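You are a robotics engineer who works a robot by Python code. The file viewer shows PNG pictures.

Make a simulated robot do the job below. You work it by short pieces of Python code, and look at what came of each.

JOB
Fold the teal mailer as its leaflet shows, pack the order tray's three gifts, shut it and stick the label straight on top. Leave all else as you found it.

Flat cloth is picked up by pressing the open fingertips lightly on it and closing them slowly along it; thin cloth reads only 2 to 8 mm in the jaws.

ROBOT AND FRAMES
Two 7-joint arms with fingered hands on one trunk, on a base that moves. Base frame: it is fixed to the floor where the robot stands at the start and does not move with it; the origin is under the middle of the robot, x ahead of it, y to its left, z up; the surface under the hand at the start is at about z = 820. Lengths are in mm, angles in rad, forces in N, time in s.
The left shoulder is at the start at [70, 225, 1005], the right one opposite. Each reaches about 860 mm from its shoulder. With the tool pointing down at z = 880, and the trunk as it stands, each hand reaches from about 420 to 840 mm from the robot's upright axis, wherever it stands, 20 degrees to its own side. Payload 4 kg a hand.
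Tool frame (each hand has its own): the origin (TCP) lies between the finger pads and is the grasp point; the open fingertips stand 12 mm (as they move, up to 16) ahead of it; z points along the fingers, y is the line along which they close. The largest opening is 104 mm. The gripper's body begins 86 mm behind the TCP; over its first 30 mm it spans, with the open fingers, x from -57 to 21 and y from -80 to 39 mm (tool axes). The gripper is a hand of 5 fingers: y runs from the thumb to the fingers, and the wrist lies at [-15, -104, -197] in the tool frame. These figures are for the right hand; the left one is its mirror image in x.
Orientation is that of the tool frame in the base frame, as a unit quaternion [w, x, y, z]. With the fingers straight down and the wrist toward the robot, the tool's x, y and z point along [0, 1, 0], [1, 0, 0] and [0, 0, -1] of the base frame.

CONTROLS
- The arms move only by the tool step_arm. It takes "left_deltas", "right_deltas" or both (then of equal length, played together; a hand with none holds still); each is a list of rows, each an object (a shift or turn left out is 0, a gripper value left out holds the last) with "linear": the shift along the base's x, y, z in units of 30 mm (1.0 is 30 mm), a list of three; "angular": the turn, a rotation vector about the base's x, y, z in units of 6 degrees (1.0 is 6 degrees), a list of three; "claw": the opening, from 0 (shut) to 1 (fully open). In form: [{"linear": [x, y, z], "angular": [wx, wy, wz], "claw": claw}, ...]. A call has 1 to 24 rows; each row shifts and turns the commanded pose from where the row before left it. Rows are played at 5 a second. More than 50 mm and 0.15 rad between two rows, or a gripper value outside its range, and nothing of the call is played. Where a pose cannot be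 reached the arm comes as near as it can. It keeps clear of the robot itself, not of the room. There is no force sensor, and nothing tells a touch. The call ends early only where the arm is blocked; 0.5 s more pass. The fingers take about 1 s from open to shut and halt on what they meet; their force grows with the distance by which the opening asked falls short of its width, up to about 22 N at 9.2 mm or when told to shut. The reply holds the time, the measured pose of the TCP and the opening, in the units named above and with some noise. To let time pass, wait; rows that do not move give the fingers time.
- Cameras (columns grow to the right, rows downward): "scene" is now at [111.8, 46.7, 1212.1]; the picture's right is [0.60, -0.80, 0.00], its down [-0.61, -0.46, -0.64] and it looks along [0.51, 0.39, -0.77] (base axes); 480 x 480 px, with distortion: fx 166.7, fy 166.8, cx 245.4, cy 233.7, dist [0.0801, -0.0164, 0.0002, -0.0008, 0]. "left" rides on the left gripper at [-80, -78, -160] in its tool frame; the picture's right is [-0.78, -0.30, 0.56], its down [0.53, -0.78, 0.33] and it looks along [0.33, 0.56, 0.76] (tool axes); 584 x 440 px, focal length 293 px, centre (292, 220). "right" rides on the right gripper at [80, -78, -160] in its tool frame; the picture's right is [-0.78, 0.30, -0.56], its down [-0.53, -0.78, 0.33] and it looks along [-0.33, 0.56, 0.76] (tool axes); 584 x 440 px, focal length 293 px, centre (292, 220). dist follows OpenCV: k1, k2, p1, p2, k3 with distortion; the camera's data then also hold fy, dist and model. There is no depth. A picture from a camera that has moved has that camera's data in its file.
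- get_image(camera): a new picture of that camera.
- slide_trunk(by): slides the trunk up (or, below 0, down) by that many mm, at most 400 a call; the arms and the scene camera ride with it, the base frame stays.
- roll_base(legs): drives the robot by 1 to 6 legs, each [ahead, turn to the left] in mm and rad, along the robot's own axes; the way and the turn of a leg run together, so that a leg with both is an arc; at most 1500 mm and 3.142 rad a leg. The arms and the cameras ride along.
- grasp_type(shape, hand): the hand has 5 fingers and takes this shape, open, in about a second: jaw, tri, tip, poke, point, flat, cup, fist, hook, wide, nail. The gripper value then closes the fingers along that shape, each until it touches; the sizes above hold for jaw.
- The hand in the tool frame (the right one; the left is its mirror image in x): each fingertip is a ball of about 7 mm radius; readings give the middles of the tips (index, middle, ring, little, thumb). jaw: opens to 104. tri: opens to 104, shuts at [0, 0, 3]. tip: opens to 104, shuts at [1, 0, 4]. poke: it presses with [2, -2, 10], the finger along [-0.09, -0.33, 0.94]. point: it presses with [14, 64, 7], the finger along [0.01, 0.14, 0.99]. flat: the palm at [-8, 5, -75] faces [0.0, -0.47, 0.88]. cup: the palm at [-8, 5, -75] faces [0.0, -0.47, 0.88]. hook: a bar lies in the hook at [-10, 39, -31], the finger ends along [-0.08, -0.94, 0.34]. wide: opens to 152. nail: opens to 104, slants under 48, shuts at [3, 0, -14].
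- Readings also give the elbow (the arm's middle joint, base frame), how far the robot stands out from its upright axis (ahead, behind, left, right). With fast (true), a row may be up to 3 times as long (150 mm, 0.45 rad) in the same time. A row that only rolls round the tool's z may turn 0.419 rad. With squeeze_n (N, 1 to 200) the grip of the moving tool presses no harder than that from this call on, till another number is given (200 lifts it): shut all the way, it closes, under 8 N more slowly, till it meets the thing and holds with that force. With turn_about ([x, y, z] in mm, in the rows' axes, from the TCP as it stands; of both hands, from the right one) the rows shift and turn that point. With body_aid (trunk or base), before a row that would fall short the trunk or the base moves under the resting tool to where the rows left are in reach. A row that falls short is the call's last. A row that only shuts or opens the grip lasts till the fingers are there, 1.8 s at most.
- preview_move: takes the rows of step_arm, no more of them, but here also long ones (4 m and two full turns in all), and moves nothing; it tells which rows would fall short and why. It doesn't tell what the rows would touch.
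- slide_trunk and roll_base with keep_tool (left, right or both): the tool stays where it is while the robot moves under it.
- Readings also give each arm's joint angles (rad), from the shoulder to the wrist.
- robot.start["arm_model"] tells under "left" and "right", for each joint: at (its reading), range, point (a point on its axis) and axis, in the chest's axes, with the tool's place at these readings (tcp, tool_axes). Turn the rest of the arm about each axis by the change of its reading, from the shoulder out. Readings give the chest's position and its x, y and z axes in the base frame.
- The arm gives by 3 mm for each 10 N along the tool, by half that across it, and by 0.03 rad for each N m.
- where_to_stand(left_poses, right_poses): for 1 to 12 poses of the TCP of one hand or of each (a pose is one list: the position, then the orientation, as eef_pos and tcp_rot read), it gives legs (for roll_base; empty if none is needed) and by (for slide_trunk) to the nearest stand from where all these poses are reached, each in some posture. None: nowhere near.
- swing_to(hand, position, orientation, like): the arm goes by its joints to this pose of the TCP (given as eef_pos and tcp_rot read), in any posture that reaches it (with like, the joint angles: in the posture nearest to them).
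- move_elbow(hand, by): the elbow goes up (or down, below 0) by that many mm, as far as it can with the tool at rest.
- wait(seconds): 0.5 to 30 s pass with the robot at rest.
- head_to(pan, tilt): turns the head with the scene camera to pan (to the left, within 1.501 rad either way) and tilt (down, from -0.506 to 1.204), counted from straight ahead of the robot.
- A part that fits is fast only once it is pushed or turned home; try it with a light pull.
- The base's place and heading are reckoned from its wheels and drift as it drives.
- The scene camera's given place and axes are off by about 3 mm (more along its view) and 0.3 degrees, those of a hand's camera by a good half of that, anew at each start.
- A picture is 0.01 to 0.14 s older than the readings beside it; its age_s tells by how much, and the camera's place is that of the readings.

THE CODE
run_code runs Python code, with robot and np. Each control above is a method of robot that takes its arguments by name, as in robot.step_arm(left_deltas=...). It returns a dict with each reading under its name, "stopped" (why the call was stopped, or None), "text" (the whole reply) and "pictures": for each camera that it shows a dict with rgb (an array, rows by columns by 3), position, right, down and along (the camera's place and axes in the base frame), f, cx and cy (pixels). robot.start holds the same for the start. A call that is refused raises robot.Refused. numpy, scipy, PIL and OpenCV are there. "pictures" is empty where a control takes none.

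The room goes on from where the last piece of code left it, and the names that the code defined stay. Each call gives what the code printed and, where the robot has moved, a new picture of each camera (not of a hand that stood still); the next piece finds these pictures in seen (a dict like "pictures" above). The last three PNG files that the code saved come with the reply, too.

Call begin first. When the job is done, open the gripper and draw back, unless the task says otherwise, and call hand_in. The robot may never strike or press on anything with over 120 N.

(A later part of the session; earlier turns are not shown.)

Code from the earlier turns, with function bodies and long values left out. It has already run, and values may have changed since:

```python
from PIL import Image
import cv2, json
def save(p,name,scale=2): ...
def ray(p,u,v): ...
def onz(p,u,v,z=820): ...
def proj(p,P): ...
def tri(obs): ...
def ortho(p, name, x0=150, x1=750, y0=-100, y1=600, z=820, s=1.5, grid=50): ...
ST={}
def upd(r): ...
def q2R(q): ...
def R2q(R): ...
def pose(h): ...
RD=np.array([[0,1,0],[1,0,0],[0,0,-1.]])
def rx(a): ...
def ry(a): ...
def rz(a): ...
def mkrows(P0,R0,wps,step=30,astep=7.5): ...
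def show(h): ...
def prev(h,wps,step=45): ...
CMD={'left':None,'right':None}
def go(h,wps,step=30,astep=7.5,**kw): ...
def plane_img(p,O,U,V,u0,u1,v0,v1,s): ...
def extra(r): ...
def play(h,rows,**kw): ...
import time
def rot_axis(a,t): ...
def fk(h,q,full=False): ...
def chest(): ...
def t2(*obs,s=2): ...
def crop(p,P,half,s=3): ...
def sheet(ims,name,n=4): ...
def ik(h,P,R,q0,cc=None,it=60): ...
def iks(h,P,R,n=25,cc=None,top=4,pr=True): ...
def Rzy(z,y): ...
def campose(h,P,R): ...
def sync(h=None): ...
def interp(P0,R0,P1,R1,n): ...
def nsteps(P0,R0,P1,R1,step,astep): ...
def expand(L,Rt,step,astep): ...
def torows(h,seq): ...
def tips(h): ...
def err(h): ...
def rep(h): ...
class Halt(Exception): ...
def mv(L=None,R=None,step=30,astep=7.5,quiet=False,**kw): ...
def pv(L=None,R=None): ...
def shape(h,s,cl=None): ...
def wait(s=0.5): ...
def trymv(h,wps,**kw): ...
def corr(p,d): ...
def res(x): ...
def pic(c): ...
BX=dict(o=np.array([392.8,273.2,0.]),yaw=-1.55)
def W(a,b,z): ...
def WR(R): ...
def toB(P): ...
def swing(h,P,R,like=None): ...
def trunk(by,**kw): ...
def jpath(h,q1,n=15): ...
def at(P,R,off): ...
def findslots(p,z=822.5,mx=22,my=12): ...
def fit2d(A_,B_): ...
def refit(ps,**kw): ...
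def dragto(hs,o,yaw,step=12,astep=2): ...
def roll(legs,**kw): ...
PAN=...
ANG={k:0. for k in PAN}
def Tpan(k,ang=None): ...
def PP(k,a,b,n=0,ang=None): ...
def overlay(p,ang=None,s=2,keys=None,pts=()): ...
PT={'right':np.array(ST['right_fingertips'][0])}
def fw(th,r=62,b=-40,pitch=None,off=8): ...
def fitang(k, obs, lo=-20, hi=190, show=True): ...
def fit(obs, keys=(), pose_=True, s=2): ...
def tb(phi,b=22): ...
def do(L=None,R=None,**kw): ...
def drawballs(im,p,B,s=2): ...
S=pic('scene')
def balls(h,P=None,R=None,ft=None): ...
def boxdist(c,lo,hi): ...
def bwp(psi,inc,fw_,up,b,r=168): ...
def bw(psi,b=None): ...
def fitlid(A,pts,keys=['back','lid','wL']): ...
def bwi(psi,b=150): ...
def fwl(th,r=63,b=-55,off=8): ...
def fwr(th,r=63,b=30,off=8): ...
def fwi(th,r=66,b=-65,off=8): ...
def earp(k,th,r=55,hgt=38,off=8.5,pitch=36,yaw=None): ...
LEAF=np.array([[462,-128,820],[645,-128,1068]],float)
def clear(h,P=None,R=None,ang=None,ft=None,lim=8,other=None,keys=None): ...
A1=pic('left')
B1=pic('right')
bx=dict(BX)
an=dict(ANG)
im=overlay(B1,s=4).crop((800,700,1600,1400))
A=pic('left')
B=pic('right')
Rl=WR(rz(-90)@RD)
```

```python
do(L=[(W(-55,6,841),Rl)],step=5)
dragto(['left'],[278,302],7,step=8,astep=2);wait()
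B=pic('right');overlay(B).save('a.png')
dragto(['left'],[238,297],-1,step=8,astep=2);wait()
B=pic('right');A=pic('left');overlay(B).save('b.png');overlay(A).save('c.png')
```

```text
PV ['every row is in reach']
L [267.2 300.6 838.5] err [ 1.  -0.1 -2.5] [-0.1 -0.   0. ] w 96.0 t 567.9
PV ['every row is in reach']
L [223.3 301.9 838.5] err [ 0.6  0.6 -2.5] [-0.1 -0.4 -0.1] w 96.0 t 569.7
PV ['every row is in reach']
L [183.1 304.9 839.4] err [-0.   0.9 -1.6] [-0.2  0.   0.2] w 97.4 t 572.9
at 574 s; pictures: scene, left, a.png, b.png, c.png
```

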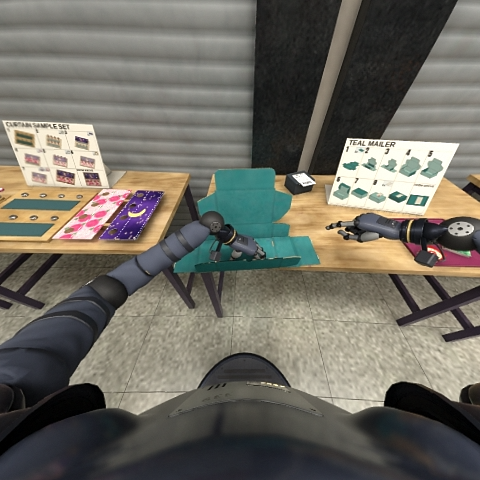

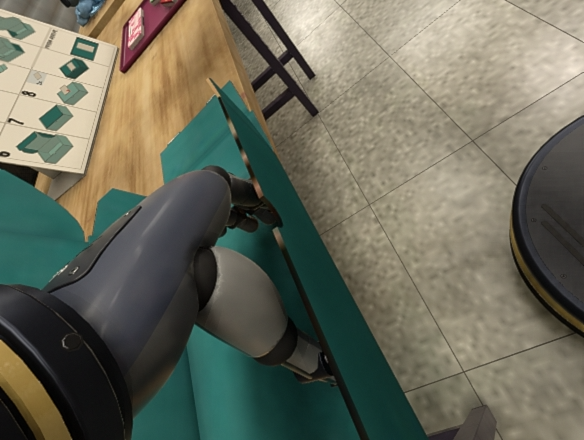

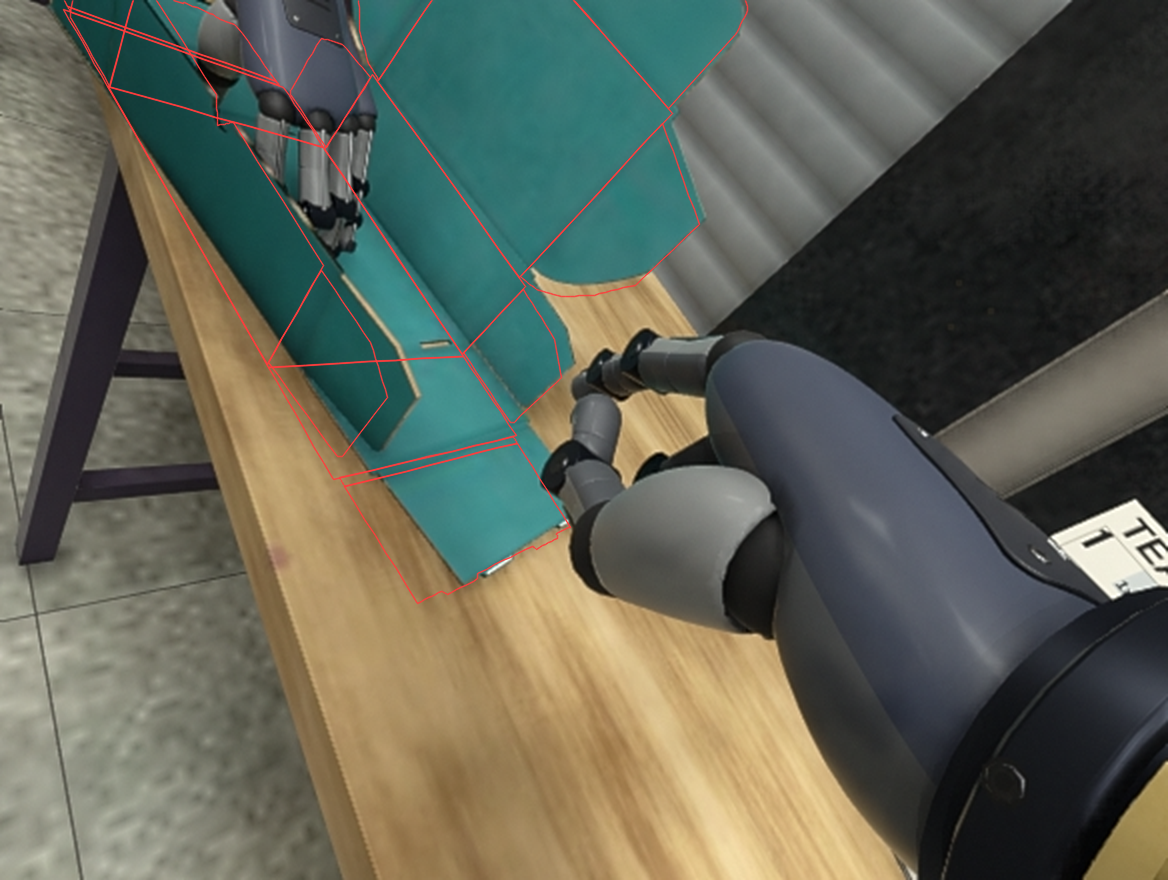

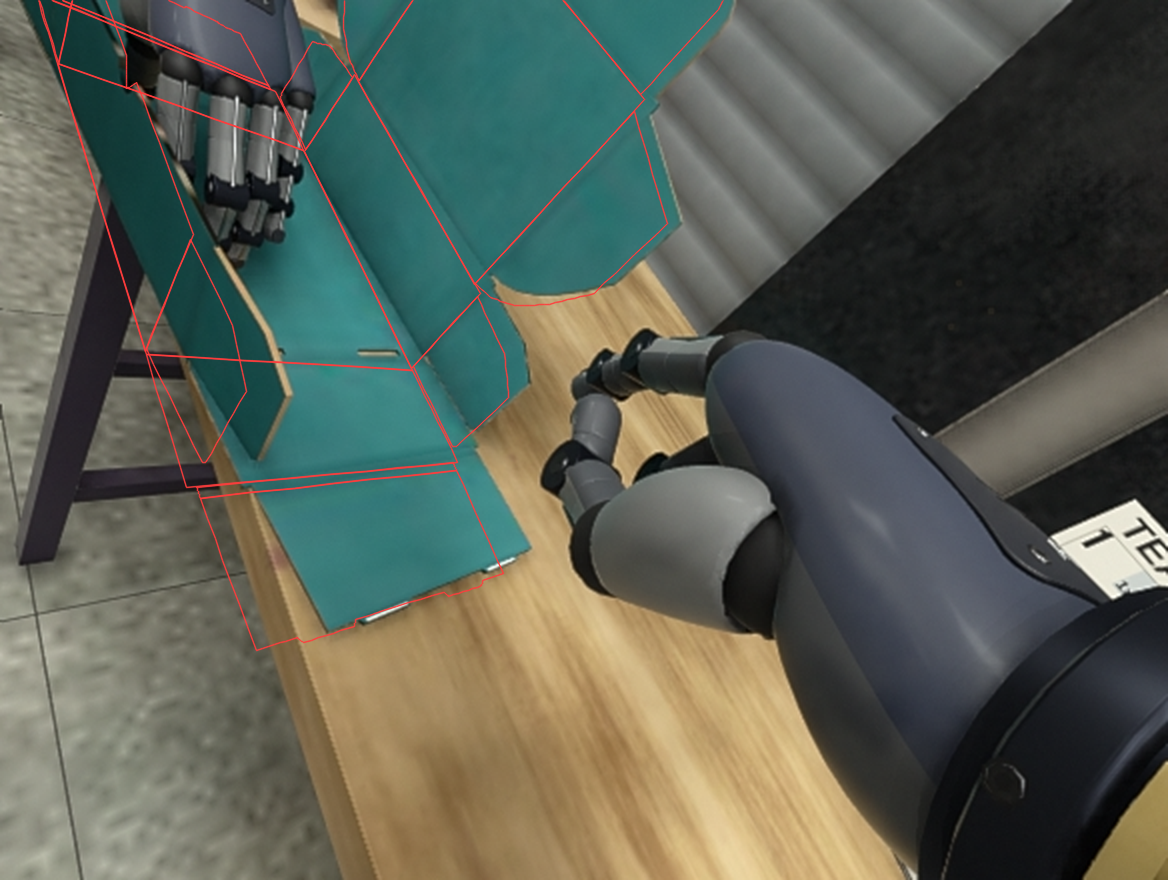

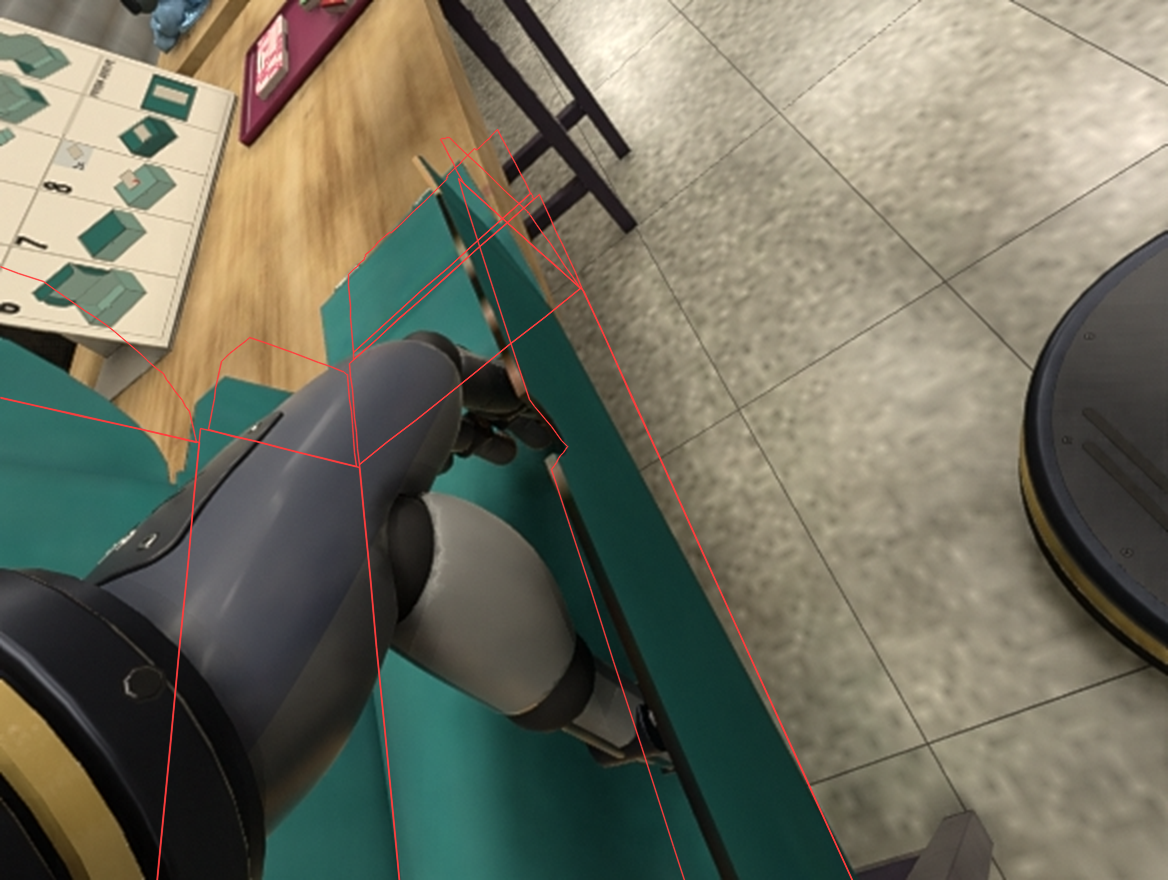

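```python
from scipy.optimize import minimize
def tealmask(p):
    im=cv2.GaussianBlur(p['rgb'],(3,3),0).astype(float);return ((im[...,1]-im[...,0])/(im[...,1]+10)>0.26)&(im[...,1]>im[...,2]-6)
def armballs(h):
    c,C=chest();P,R,pts,_=fk(h,ST[h+'_joint angles'],True);pts=c+pts@C.T
    return [(pts[3]+(pts[5]-pts[3])*t,44,'fore') for t in np.linspace(0,1,9)]+[(pts[1]+(pts[3]-pts[1])*t,60,'upper') for t in np.linspace(0,1,7)]
def handmask(p):
    m=np.zeros(p['rgb'].shape[:2],np.uint8)
    for h in('left','right'):
        for c,r,n in balls(h)+armballs(h):
            v=c-p['position'];z=v@p['along'];d=np.linalg.norm(v)
            if z>25 and d>r+8:
                u,w=proj(p,c)
                if abs(u)<3000 and abs(w)<3000: cv2.circle(m,(int(u),int(w)),int((r+5)*p['f']*d/z/z)+2,1,-1)
    return m>0
def sil(p,ss=1):
    m=np.zeros(p['rgb'].shape[:2],np.uint8)
    for k in PAN:
        R,t=Tpan(k);o=OUT[k]@R.T+t;z=(o-p['position'])@p['along'];o=o[z>25]
        if len(o)<3: continue
        uv=np.clip(proj(p,o),-2000,2000);cv2.fillPoly(m,[np.round(uv*16).astype(np.int32)],255,cv2.LINE_AA,4)
    return m
OUT={}
for k in PAN:
    o=np.array([(a,b,0) for a,b in PAN[k][3]],float);o=np.vstack([o,o[:1]])
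    OUT[k]=np.vstack([o[i]+(o[i+1]-o[i])*np.arange(n)[:,None]/n for i in range(len(o)-1) for n in [max(1,int(np.linalg.norm(o[i+1]-o[i])/50))]])
def autofit(ps,keys=(),pose_=True,sc=6):
    D=[]
    for p in ps:
        T=tealmask(p);Hm=handmask(p);w=np.where(T,-1.0,np.where(Hm,0.0,1.0)).astype(np.float32)*(2.0 if 'dist' in p else 1.0);D.append((p,w,T.sum()))
    def setx(x):
        i=0
        if pose_: BX['o']=np.array([x[0],x[1],0.]);BX['yaw']=x[2]/2.5;i=3
        for k,v in zip(keys,x[i:]): ANG[k]=float(v)
    def cost(x):
        setx(x);return sum(float(np.vdot(sil(p).astype(np.float32),w))/255 for p,w,_ in D)
    x=np.array(([BX['o'][0],BX['o'][1],BX['yaw']*2.5] if pose_ else [])+[ANG[k] for k in keys],float)
    for s_ in (sc*1.5,sc/2):
        r=minimize(cost,x,method='Nelder-Mead',options=dict(initial_simplex=np.vstack([x,x+np.eye(len(x))*s_]),xatol=0.15,fatol=3,maxfev=500));x=r.x
    setx(x);print('fit o',BX['o'][:2].round(1),'yaw',round(BX['yaw'],1),{k:round(ANG[k],1) for k in keys})
def look(keys=(),cams=('left','right'),pose_=True,fit_=True,s=2):
    global A,B,S
    A,B,S=pic('left'),pic('right'),pic('scene');d={'left':A,'right':B,'scene':S}
    if fit_: autofit([d[c] for c in cams],keys,pose_)
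    overlay(A).resize((934,704)).save('a.png');overlay(B).resize((934,704)).save('b.png')
t0=time.time();BX['yaw']=3;BX['o']=np.array([245,305,0.]);look(['front','back']);print(time.time()-t0)
```

```text
fit o [245.9 297. ] yaw 3.8 {'front': 101.7, 'back': 79.6}
8.007890224456787
at 577 s; pictures: a.png, b.png
```

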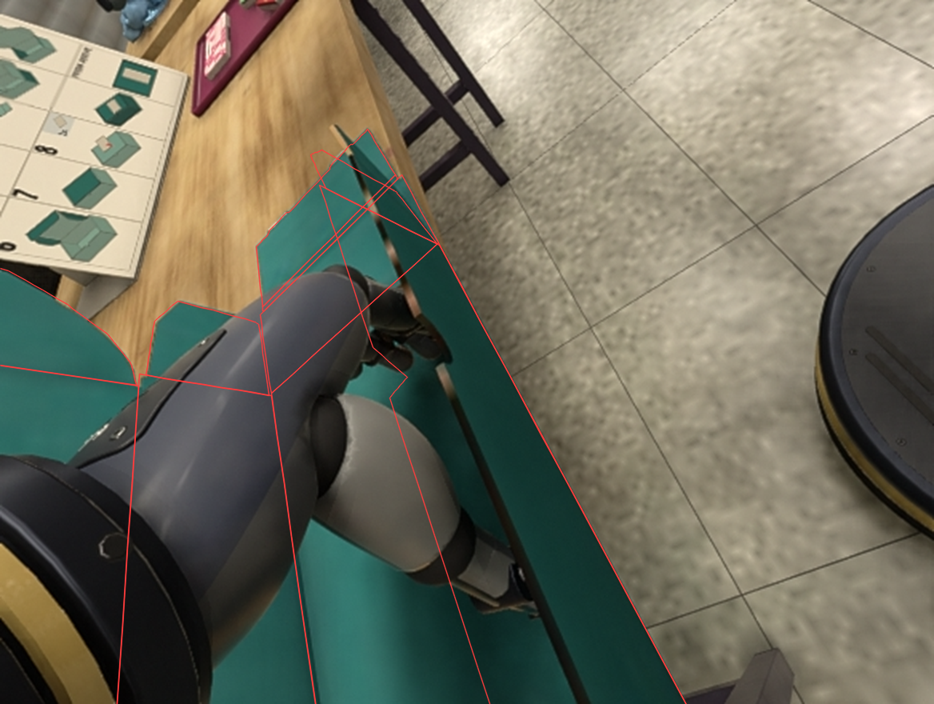

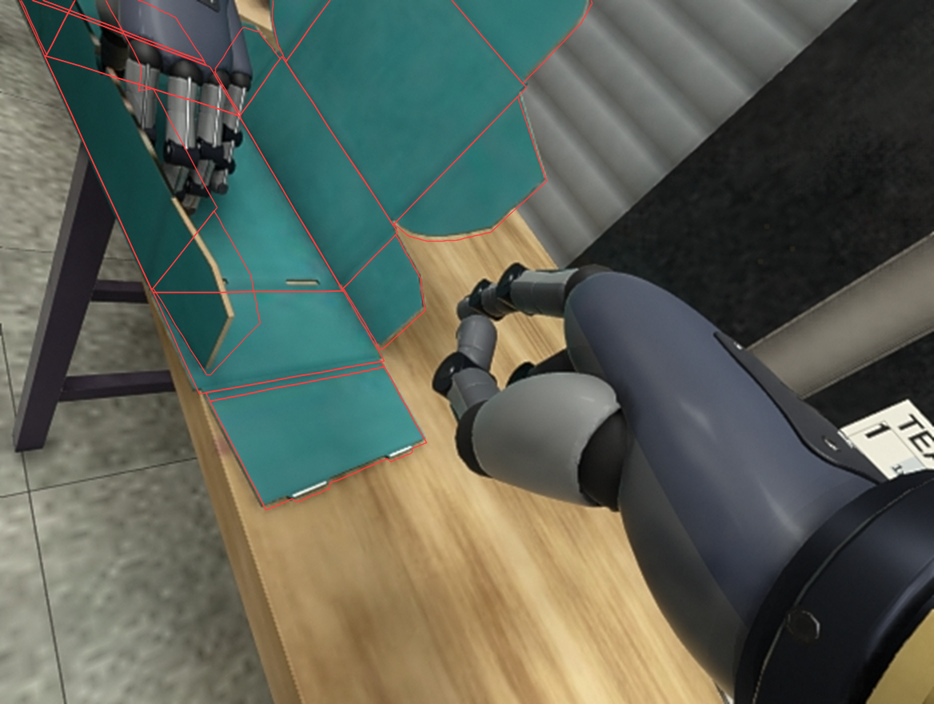

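```python
ANG['front']=90.5
Rl=WR(rz(-90)@RD);Rl2=WR(ry(-17)@rz(-90)@RD)
for a_ in (-38,-42,-46): print(a_,clear('left',W(a_,6,831),Rl2,{**ANG,'front':82},lim=5,keys=['front']))
do(L=[(W(-42,6,839),Rl)],step=8);do(L=[(W(-42,6,826),Rl)],step=4)
do(L=[(W(-42,6,823.5),Rl2)],step=4,astep=3);wait();print(toB(tips('left')).round())
ANG['front']=83;look()
```

```text
-38 [(-1, 'tip0', 'table'), (2, 'thenar', 'front'), (2, 'thumb', 'table'), (3, 'tip1', 'table'), (4, 'mcp0', 'front')]
-42 [(-1, 'thenar', 'front'), (-1, 'tip0', 'table'), (0, 'mcp0', 'front'), (2, 'thumb', 'table'), (3, 'tip1', 'table')]
-46 [(-4, 'mcp0', 'front'), (-4, 'thenar', 'front'), (-1, 'tip0', 'table'), (2, 'pp0', 'front'), (2, 'thumb', 'table'), (3, 'tip1', 'table')]
PV ['every row is in reach']
L [204.  299.4 835.9] err [ 0.4 -0.8 -3.1] [-0.1  0.2 -0.1] w 95.4 t 579.8
PV ['every row is in reach']
L [205.3 298.9 832. ] err [ 1.7 -1.3  6. ] [-1.4 -0.5 -0.1] w 94.0 t 581.4
PV ['every row is in reach']
L [203.7 298.9 831.9] err [ 0.1 -1.3  8.4] [-0.4 -0.3 -0.2] w 94.0 t 583.3
[[-47. -55. 828.]
 [-30. -55. 832.]
 [-16. -56. 840.]
 [ -7. -52. 863.]
 [-42.  63. 831.]]
fit o [244.8 297.6] yaw 3.9 {}
at 585 s; pictures: scene, left, a.png, b.png
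```

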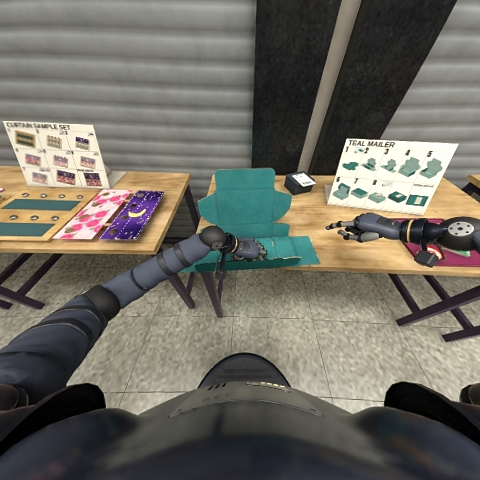

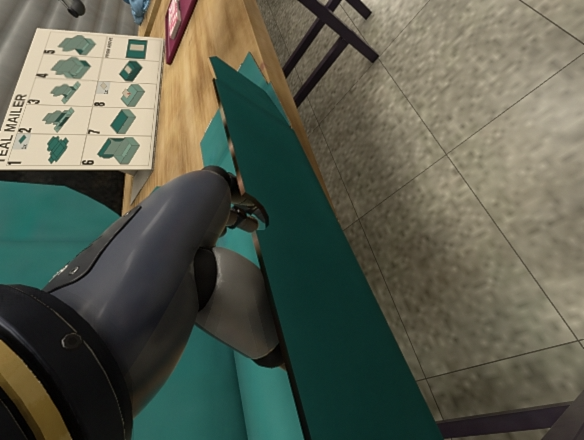

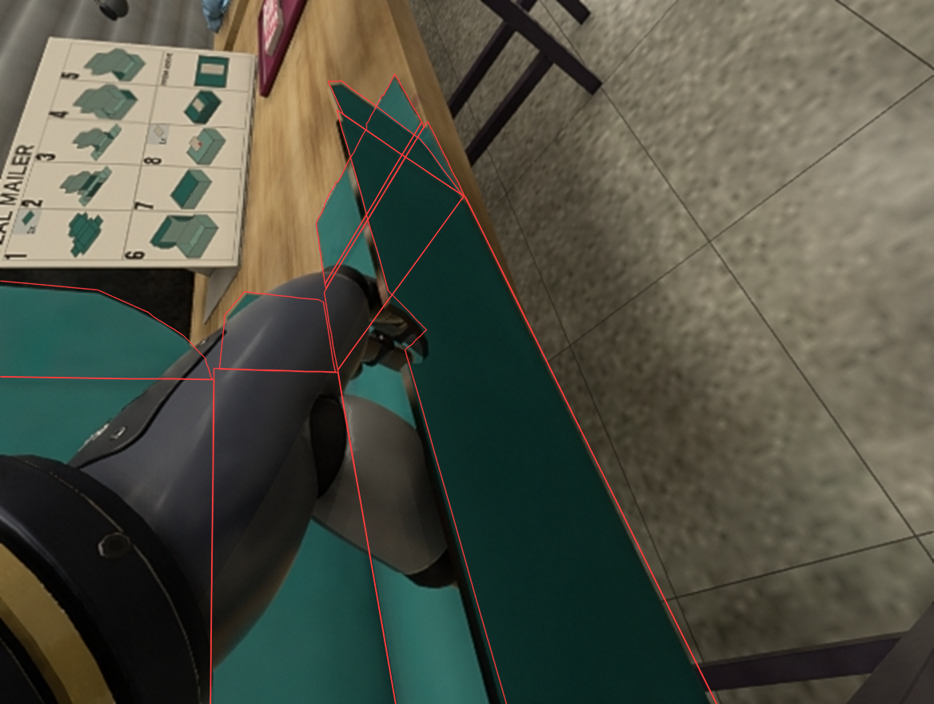

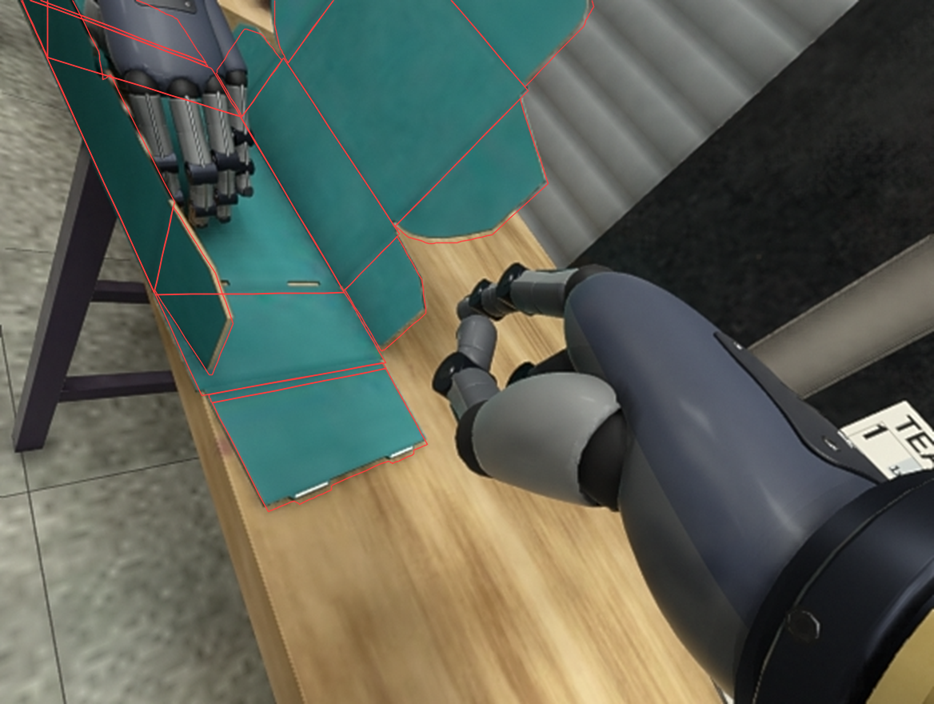

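```python
do(L=[(CMD['left'][0],WR(ry(-21)@rz(-90)@RD))],astep=2);ANG['front']=81
def earp(k,th,r=59,hgt=20,off=9,pitch=30,yaw=None):
    h='left' if k[-1]=='L' else 'right';s_=1 if h=='left' else -1;fr=k[0]=='f'
    c=PP(k,(-78-hgt) if fr else (78+hgt),s_*(117+r),-off,{**ANG,k:th})
    if yaw is None: yaw=np.interp(th,[0,90,125],[42,70,80]) if fr else np.interp(th,[0,45,90,125],[112,98,82,76])
    R=WR(rz(-s_*yaw)@ry(-pitch)@RD);return at(c,R,PT[h]),R
for th in (-8,7,30,60,90,125):
    P,R=earp('feR',th);print(th,(P+R@[-15,-104,-197]).round(),clear('right',P,R,{**ANG,'feR':max(7,th)},other=balls('left')))
P,R=earp('feR',-8)
wr=[(P+[-10,-10,90],R),(P+[-10,-10,0],R),(P,R)]
assert pv(R=wr+[earp('feR',x) for x in (30,60,90,125)])
mv(R=wr,step=20)
ims=[]
for th in (10,20,30,45):
    mv(R=[earp('feR',th)],step=6);wait();p=pic('right');ims.append(overlay(p,{**ANG,'feR':th},keys=['feR','front','soR']).crop((300,150,900,750)))
    if np.linalg.norm(err('right')[0])>4: break
sheet(ims,'a.png',2)
```

```text
PV ['every row is in reach']
L [204.7 296.5 833.3] err [ 1.1 -3.7  9.8] [-1.4 -0.3 -0.7] w 93.7 t 587.9
-8 [ 11. -75. 930.] []
7 [ 34. -82. 933.] [(-2, 'tip0', 'feR'), (1, 'dip0', 'feR'), (7, 'mp0', 'feR')]
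30 [ 83. -93. 937.] [(-3, 'tip0', 'feR'), (3, 'dip0', 'feR')]
60 [142. -88. 940.] [(-3, 'tip0', 'feR'), (5, 'dip0', 'feR')]
90 [191. -69. 942.] [(-2, 'tip0', 'feR'), (6, 'dip0', 'feR')]
125 [225. -37. 942.] [(-1, 'tip0', 'feR'), (7, 'dip0', 'feR'), (13, 'tip0', 'other_dip1'), (18, 'tip0', 'other_tip2'), (19, 'tip0', 'other_dip2')]
PV ['every row is in reach']
R [132.6  71.4 813.2] err [0.6 0.9 1.3] [-0.2  0.2 -0.3] w 95.9 t 592.8
R [152.7  68.4 814.2] err [-0.2  0.6 -0.6] [-0.1  0.2  0.1] w 95.9 t 594.1
R [163.8  68.8 815.2] err [-1.9  0.4 -1.2] [ 0.1 -0.1  0.1] w 95.9 t 596.4
R [176.6  70.9 818.3] err [-1.4 -0.   0.4] [ 0.   0.1 -0.1] w 95.9 t 598.6
R [195.8  78.  820.1] err [0.6 0.1 0. ] [ 0.1 -0.1 -0. ] w 0.0 t 601.0
at 602 s; pictures: scene, right, left, a.png
```

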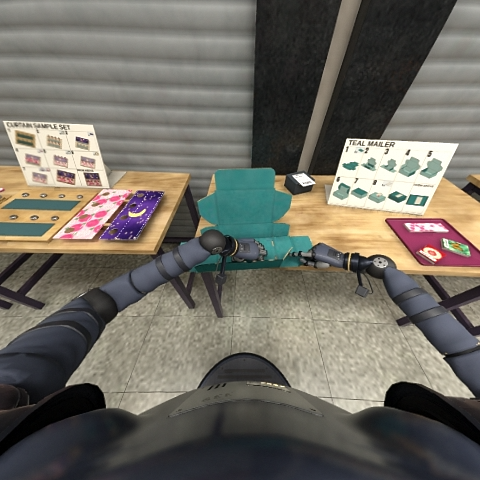

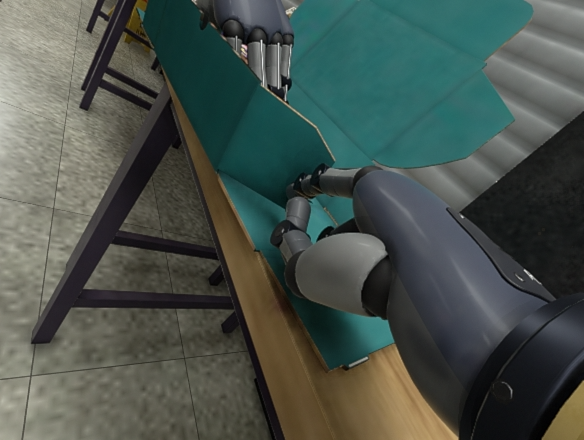

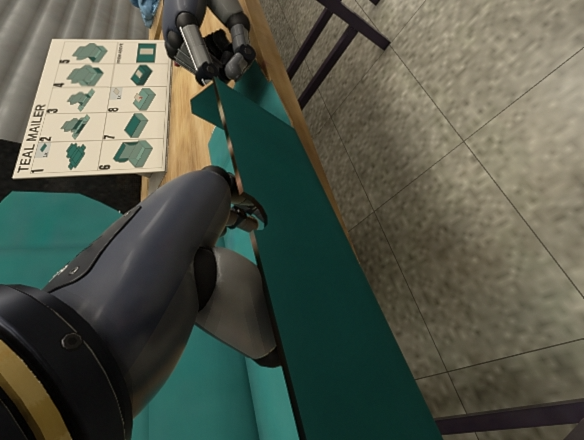

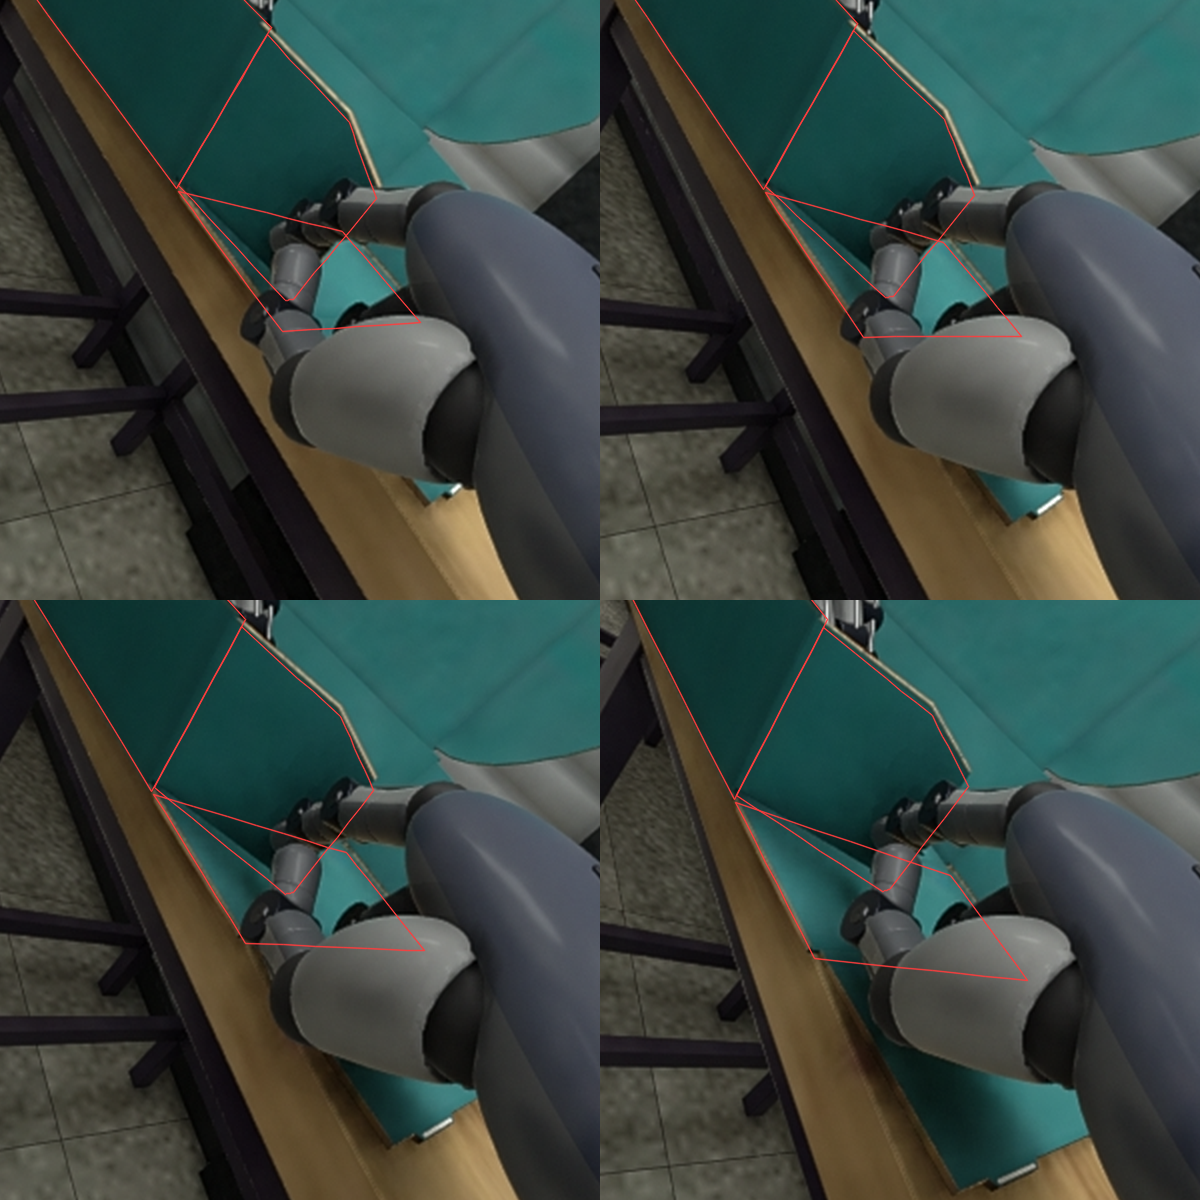

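```python
def sweep(h,f,ths,lim=4,step=8,**kw):
    for th in ths:
        mv(**{'L' if h=='left' else 'R':[f(t) for t in (th if isinstance(th,(list,tuple)) else [th])]},step=step,quiet=True,**kw)
        e=err(h)[0];print(th,e.round(1),end='; ')
        if np.linalg.norm(e)>lim: print('RESISTED');raise Halt()
    print()
sweep('right',lambda t:earp('feR',t),[(55,65),(75,85),(95,105),(112,118)]);wait(2)
B1=pic('right');overlay(B1,{**ANG,'feR':120}).resize((934,704)).save('c.png')
sweep('right',lambda t:earp('feR',t),[(108,98,88,78,66)]);wait()
ANG['feR']=92;look()
```

```text
(55, 65) [-0.1  0.4  0.6]; (75, 85) [ 0.4 -0.4  0.5]; (95, 105) [ 0.8  0.2 -1.3]; (112, 118) [-0.6  0.9  0.2]; 
(108, 98, 88, 78, 66) [-0.9  1.   0.8]; 
fit o [242.8 291.6] yaw 5.1 {}
at 617 s; pictures: scene, right, c.png, a.png, b.png
```

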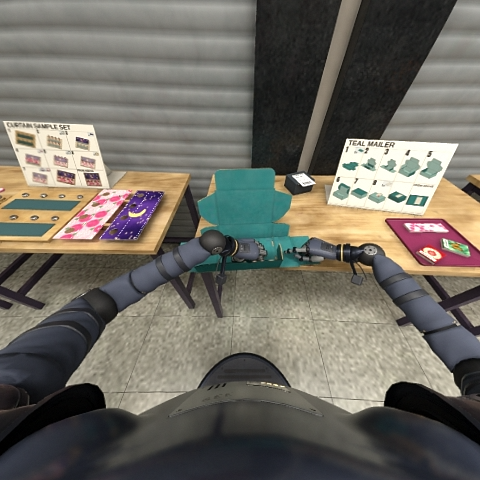

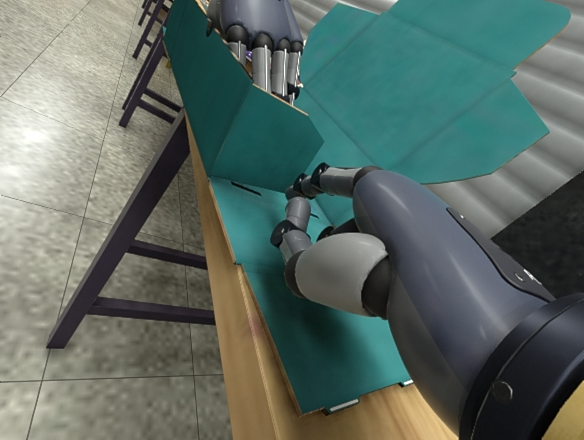

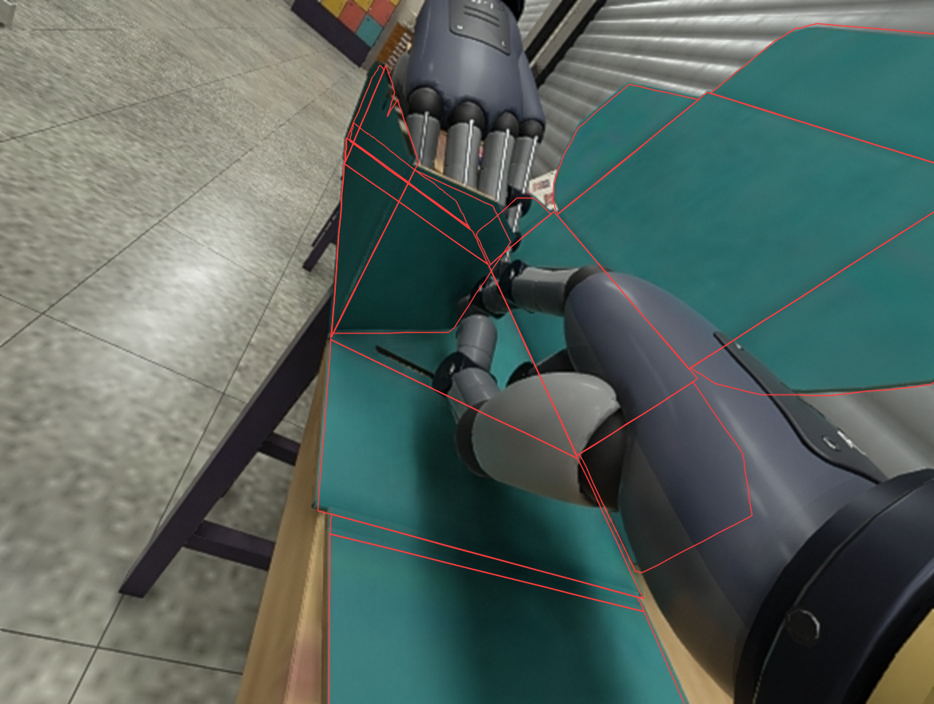

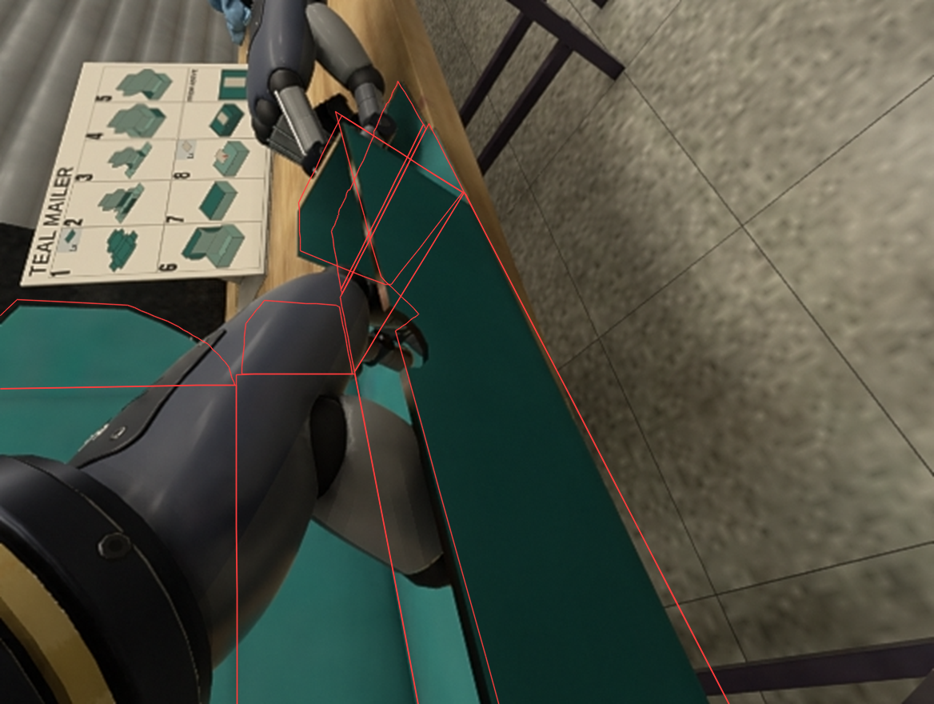

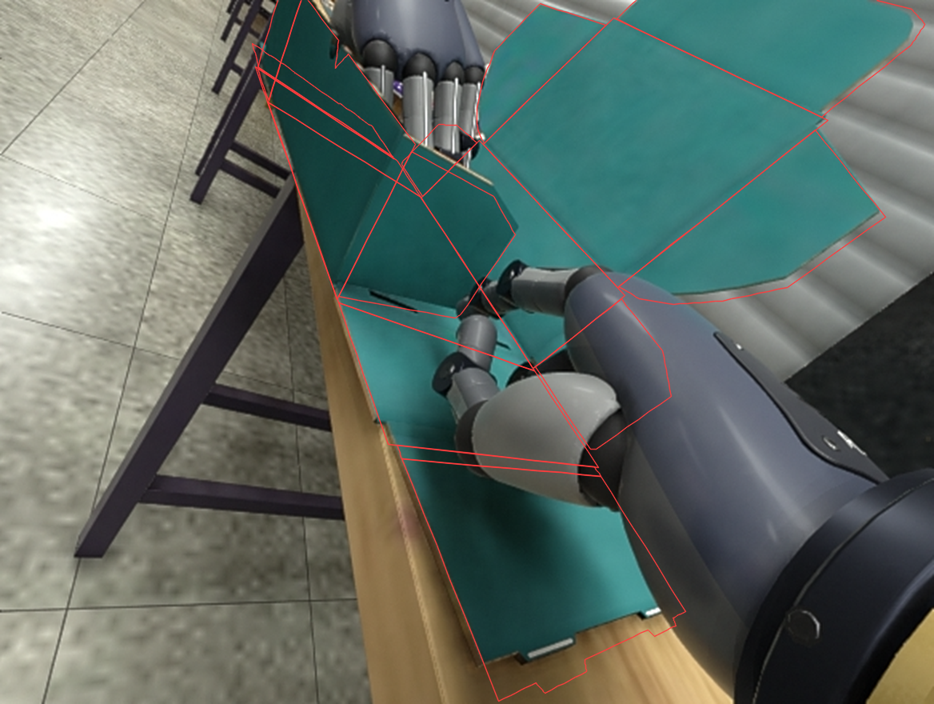

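```python
BX['o']=np.array([244.8,297.6,0]);BX['yaw']=3.9;ANG.update(front=82,feR=94)
Image.fromarray((np.hstack([tealmask(A),tealmask(B)])*180+np.hstack([handmask(A),handmask(B)])*70).astype(np.uint8)).save('c.png')
def earp(k,th,r=59,hgt=20,off=9,pitch=30,yaw=None):
    h='left' if k[-1]=='L' else 'right';s_=1 if h=='left' else -1;fr=k[0]=='f'
    c=PP(k,(-78-hgt) if fr else (78+hgt),s_*(117+r),-off,{**ANG,k:th})
    if yaw is None: yaw=np.interp(th,[0,90,125],[42,70,80]) if fr else np.interp(th,[0,45,90,125],[102,96,84,80])
    R=WR(rz(-s_*yaw)@ry(-pitch)@RD);return at(c,R,PT[h]),R
def fclear(h,P,R):
    q,e,el=ik(h,P,R,ST[h+'_joint angles']);w=P+R@np.array([-15 if h=='right' else 15,-104,-197]);o=[]
    for t in np.linspace(0,1,12):
        c=w+(el-w)*t;d_=LEAF[1]-LEAF[0];u=np.clip((c-LEAF[0])@d_/(d_@d_),0,1);qq=LEAF[0]+u*d_;qq[1]=min(qq[1],c[1]);o.append((np.linalg.norm(c-qq)-45,c[2]-45))
    return 'fore: leaf %d zmin %d'%tuple(np.min(o,0)),q.round(1),round(e,3)
for th in (-18,0,30,60,90,120):
    P,R=earp('beR',th);print(th,(P+R@[-15,-104,-197]).round(),clear('right',P,R,{**ANG,'beR':max(0,th)},other=balls('left')),fclear('right',P,R))
P,R=earp('beR',-18);d=WR(np.eye(3))@[0,-1,0]
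P0=CMD['right'][0]
wr=[(P0+d*55+[0,0,10],),(P+d*45+[0,0,10],R),(P,R)]
print(clear('right',*wr[1]),fclear('right',*wr[1]))
pv(R=wr+[earp('beR',x) for x in (30,60,90,120)])
```

```text
-18 [457. -89. 928.] [(4, 'tmcp', 'table'), (5, 'tIP', 'table')] ('fore: leaf 33 zmin 883', array([ 1.2,  0.3, -0.6,  0. ,  1.7, -1.9, -2.1]), np.float64(0.338))
0 [440. -96. 931.] [(-3, 'dip0', 'beR'), (-1, 'mp0', 'beR'), (0, 'tip0', 'beR'), (5, 'pip0', 'beR'), (7, 'tmcp', 'table')] ('fore: leaf 44 zmin 886', array([ 1.2,  0.3, -0.6,  0. ,  1.7, -1.9, -2.1]), np.float64(0.291))
30 [ 394. -100.  937.] [(-1, 'tip0', 'beR'), (1, 'dip0', 'beR'), (6, 'mp0', 'beR')] ('fore: leaf 82 zmin 891', array([ 1.2,  0.3, -0.6,  0. ,  1.7, -1.8, -2.1]), np.float64(0.156))
60 [344. -90. 941.] [(-2, 'tip0', 'beR'), (5, 'dip0', 'beR')] ('fore: leaf 126 zmin 896', array([ 1. ,  0.4, -0.6,  0.4,  1.9, -1.7, -1.9]), np.float64(0.0))
90 [296. -68. 944.] [(-2, 'tip0', 'beR'), (7, 'dip0', 'beR')] ('fore: leaf 170 zmin 898', array([ 0.7,  0.5, -0.5,  1. ,  1.9, -1.4, -1.6]), np.float64(0.0))
120 [283. -38. 943.] [(-1, 'tip0', 'beR')] ('fore: leaf 190 zmin 898', array([ 0.7,  0.5, -0.5,  1.1,  1.9, -1.3, -1.5]), np.float64(0.0))
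[] ('fore: leaf 26 zmin 893', array([ 1.3,  0.3, -0.6,  0. ,  1.6, -1.9, -2.1]), np.float64(0.38))
PV ['right hand would fall short: row 5, 6, 7 (row 5: the arm is stretched; short by 5.0 mm and 0.017 rad; another posture of the arm reaches the last pose; with body_aid the robot looks for a place from which the rows are in reach)']
at 619 s; pictures: scene, c.png
```

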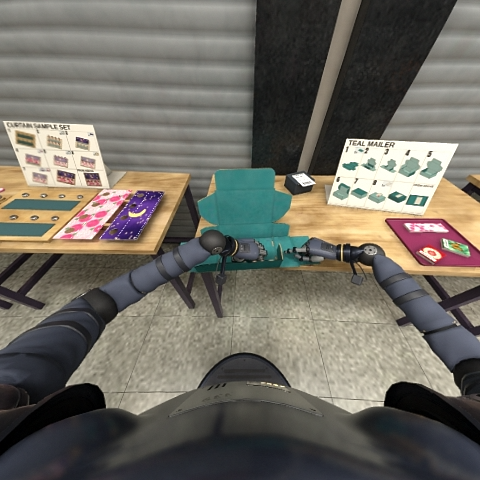

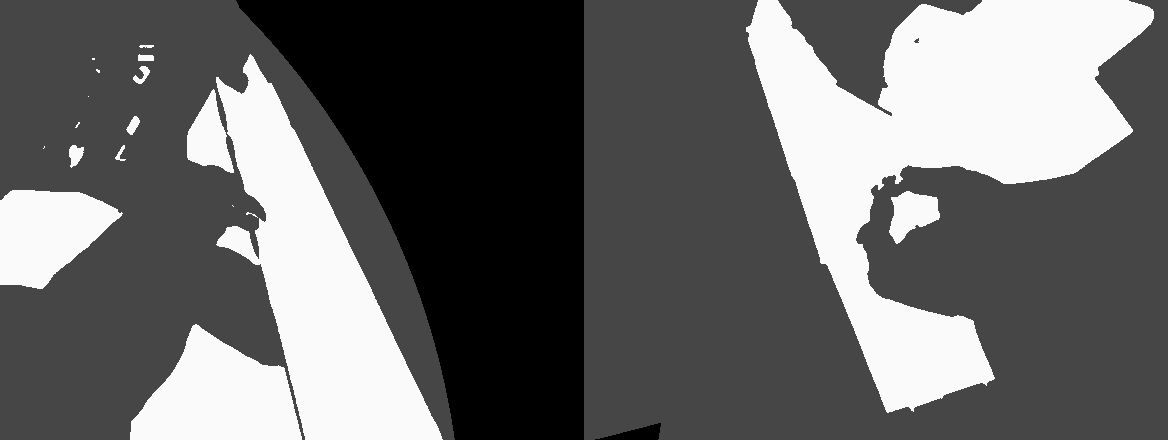

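```python
def handmask(p,own=None):
    H,Wd=p['rgb'].shape[:2];uu,vv=np.meshgrid(np.arange(0,Wd,4)+1.5,np.arange(0,H,4)+1.5)
    if p.get('dist') is not None:
        K=np.array([[p['f'],0,p['cx']],[0,p['f'],p['cy']],[0,0,1.]]);xy=cv2.undistortPoints(np.stack([uu,vv],-1).reshape(-1,1,2),K,np.array(p['dist'])).reshape(*uu.shape,2)
    else: xy=np.stack([(uu-p['cx'])/p['f'],(vv-p['cy'])/p['f']],-1)
    D=p['along']+xy[...,:1]*p['right']+xy[...,1:]*p['down'];D/=np.linalg.norm(D,axis=-1,keepdims=True);m=np.zeros(uu.shape,bool)
    for h in('left','right'):
        for c,r,n in balls(h)+armballs(h):
            v=c-p['position'];d=np.linalg.norm(v);r=r+5
            if d<r+6 or (n in('cam','camarm') and d<70): continue
            m|=(D@v)>np.sqrt(d*d-r*r)
    return cv2.resize(m.astype(np.uint8),(Wd,H),interpolation=cv2.INTER_NEAREST)>0
do(R=[(CMD['right'][0]+d*60+[0,0,40],)])
Rl=WR(rz(-90)@RD)
do(L=[(CMD['left'][0]+[0,0,9],),(CMD['left'][0]+[8,0,25],),(W(-5,20,860),Rl)],step=8,astep=5)
roll([[110,0]],keep_tool='both');rep('left');rep('right');show('left');show('right')
look(['back'])
Image.fromarray((np.hstack([tealmask(A),tealmask(B)])*180+np.hstack([handmask(A),handmask(B)])*70).astype(np.uint8)).save('c.png')
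```

```text
PV ['every row is in reach']
R [218.6  34.  864. ] err [-0.2  0.4  1.6] [-0.2  0.   0. ] w 95.7 t 622.0
PV ['every row is in reach']
L [240.4 315.7 859.4] err [ 1.9 -1.5 -0.6] [-0.   0.1 -0.2] w 101.9 t 624.8
base [-177.9, 314.7, -0.002]
L [236.9 316.9 858.6] err [0. 0. 0.] [0. 0. 0.] w 101.9 t 628.1
R [217.9  33.  861.2] err [0. 0. 0.] [0. 0. 0.] w 95.7 t 628.1
left P [236.9 316.9 858.6] y [ 0.07 -1.    0.  ] z [-0. -0. -1.] w 101.9 q [ 0.73  0.51 -0.97  1.96  1.17 -1.29 -0.38] el [100.6, 684.3, 968.2]
right P [217.9  33.  861.2] y [0.35 0.8  0.5 ] z [ 0.2   0.46 -0.87] w 95.7 q [-0.36  1.01  0.13  1.91  2.11 -0.97 -1.36] el [-149.8, -195.0, 1011.9]
fit o [246.7 302.4] yaw 3.5 {'back': 80.1}
at 628 s; pictures: scene, right, left, a.png, b.png, c.png
```

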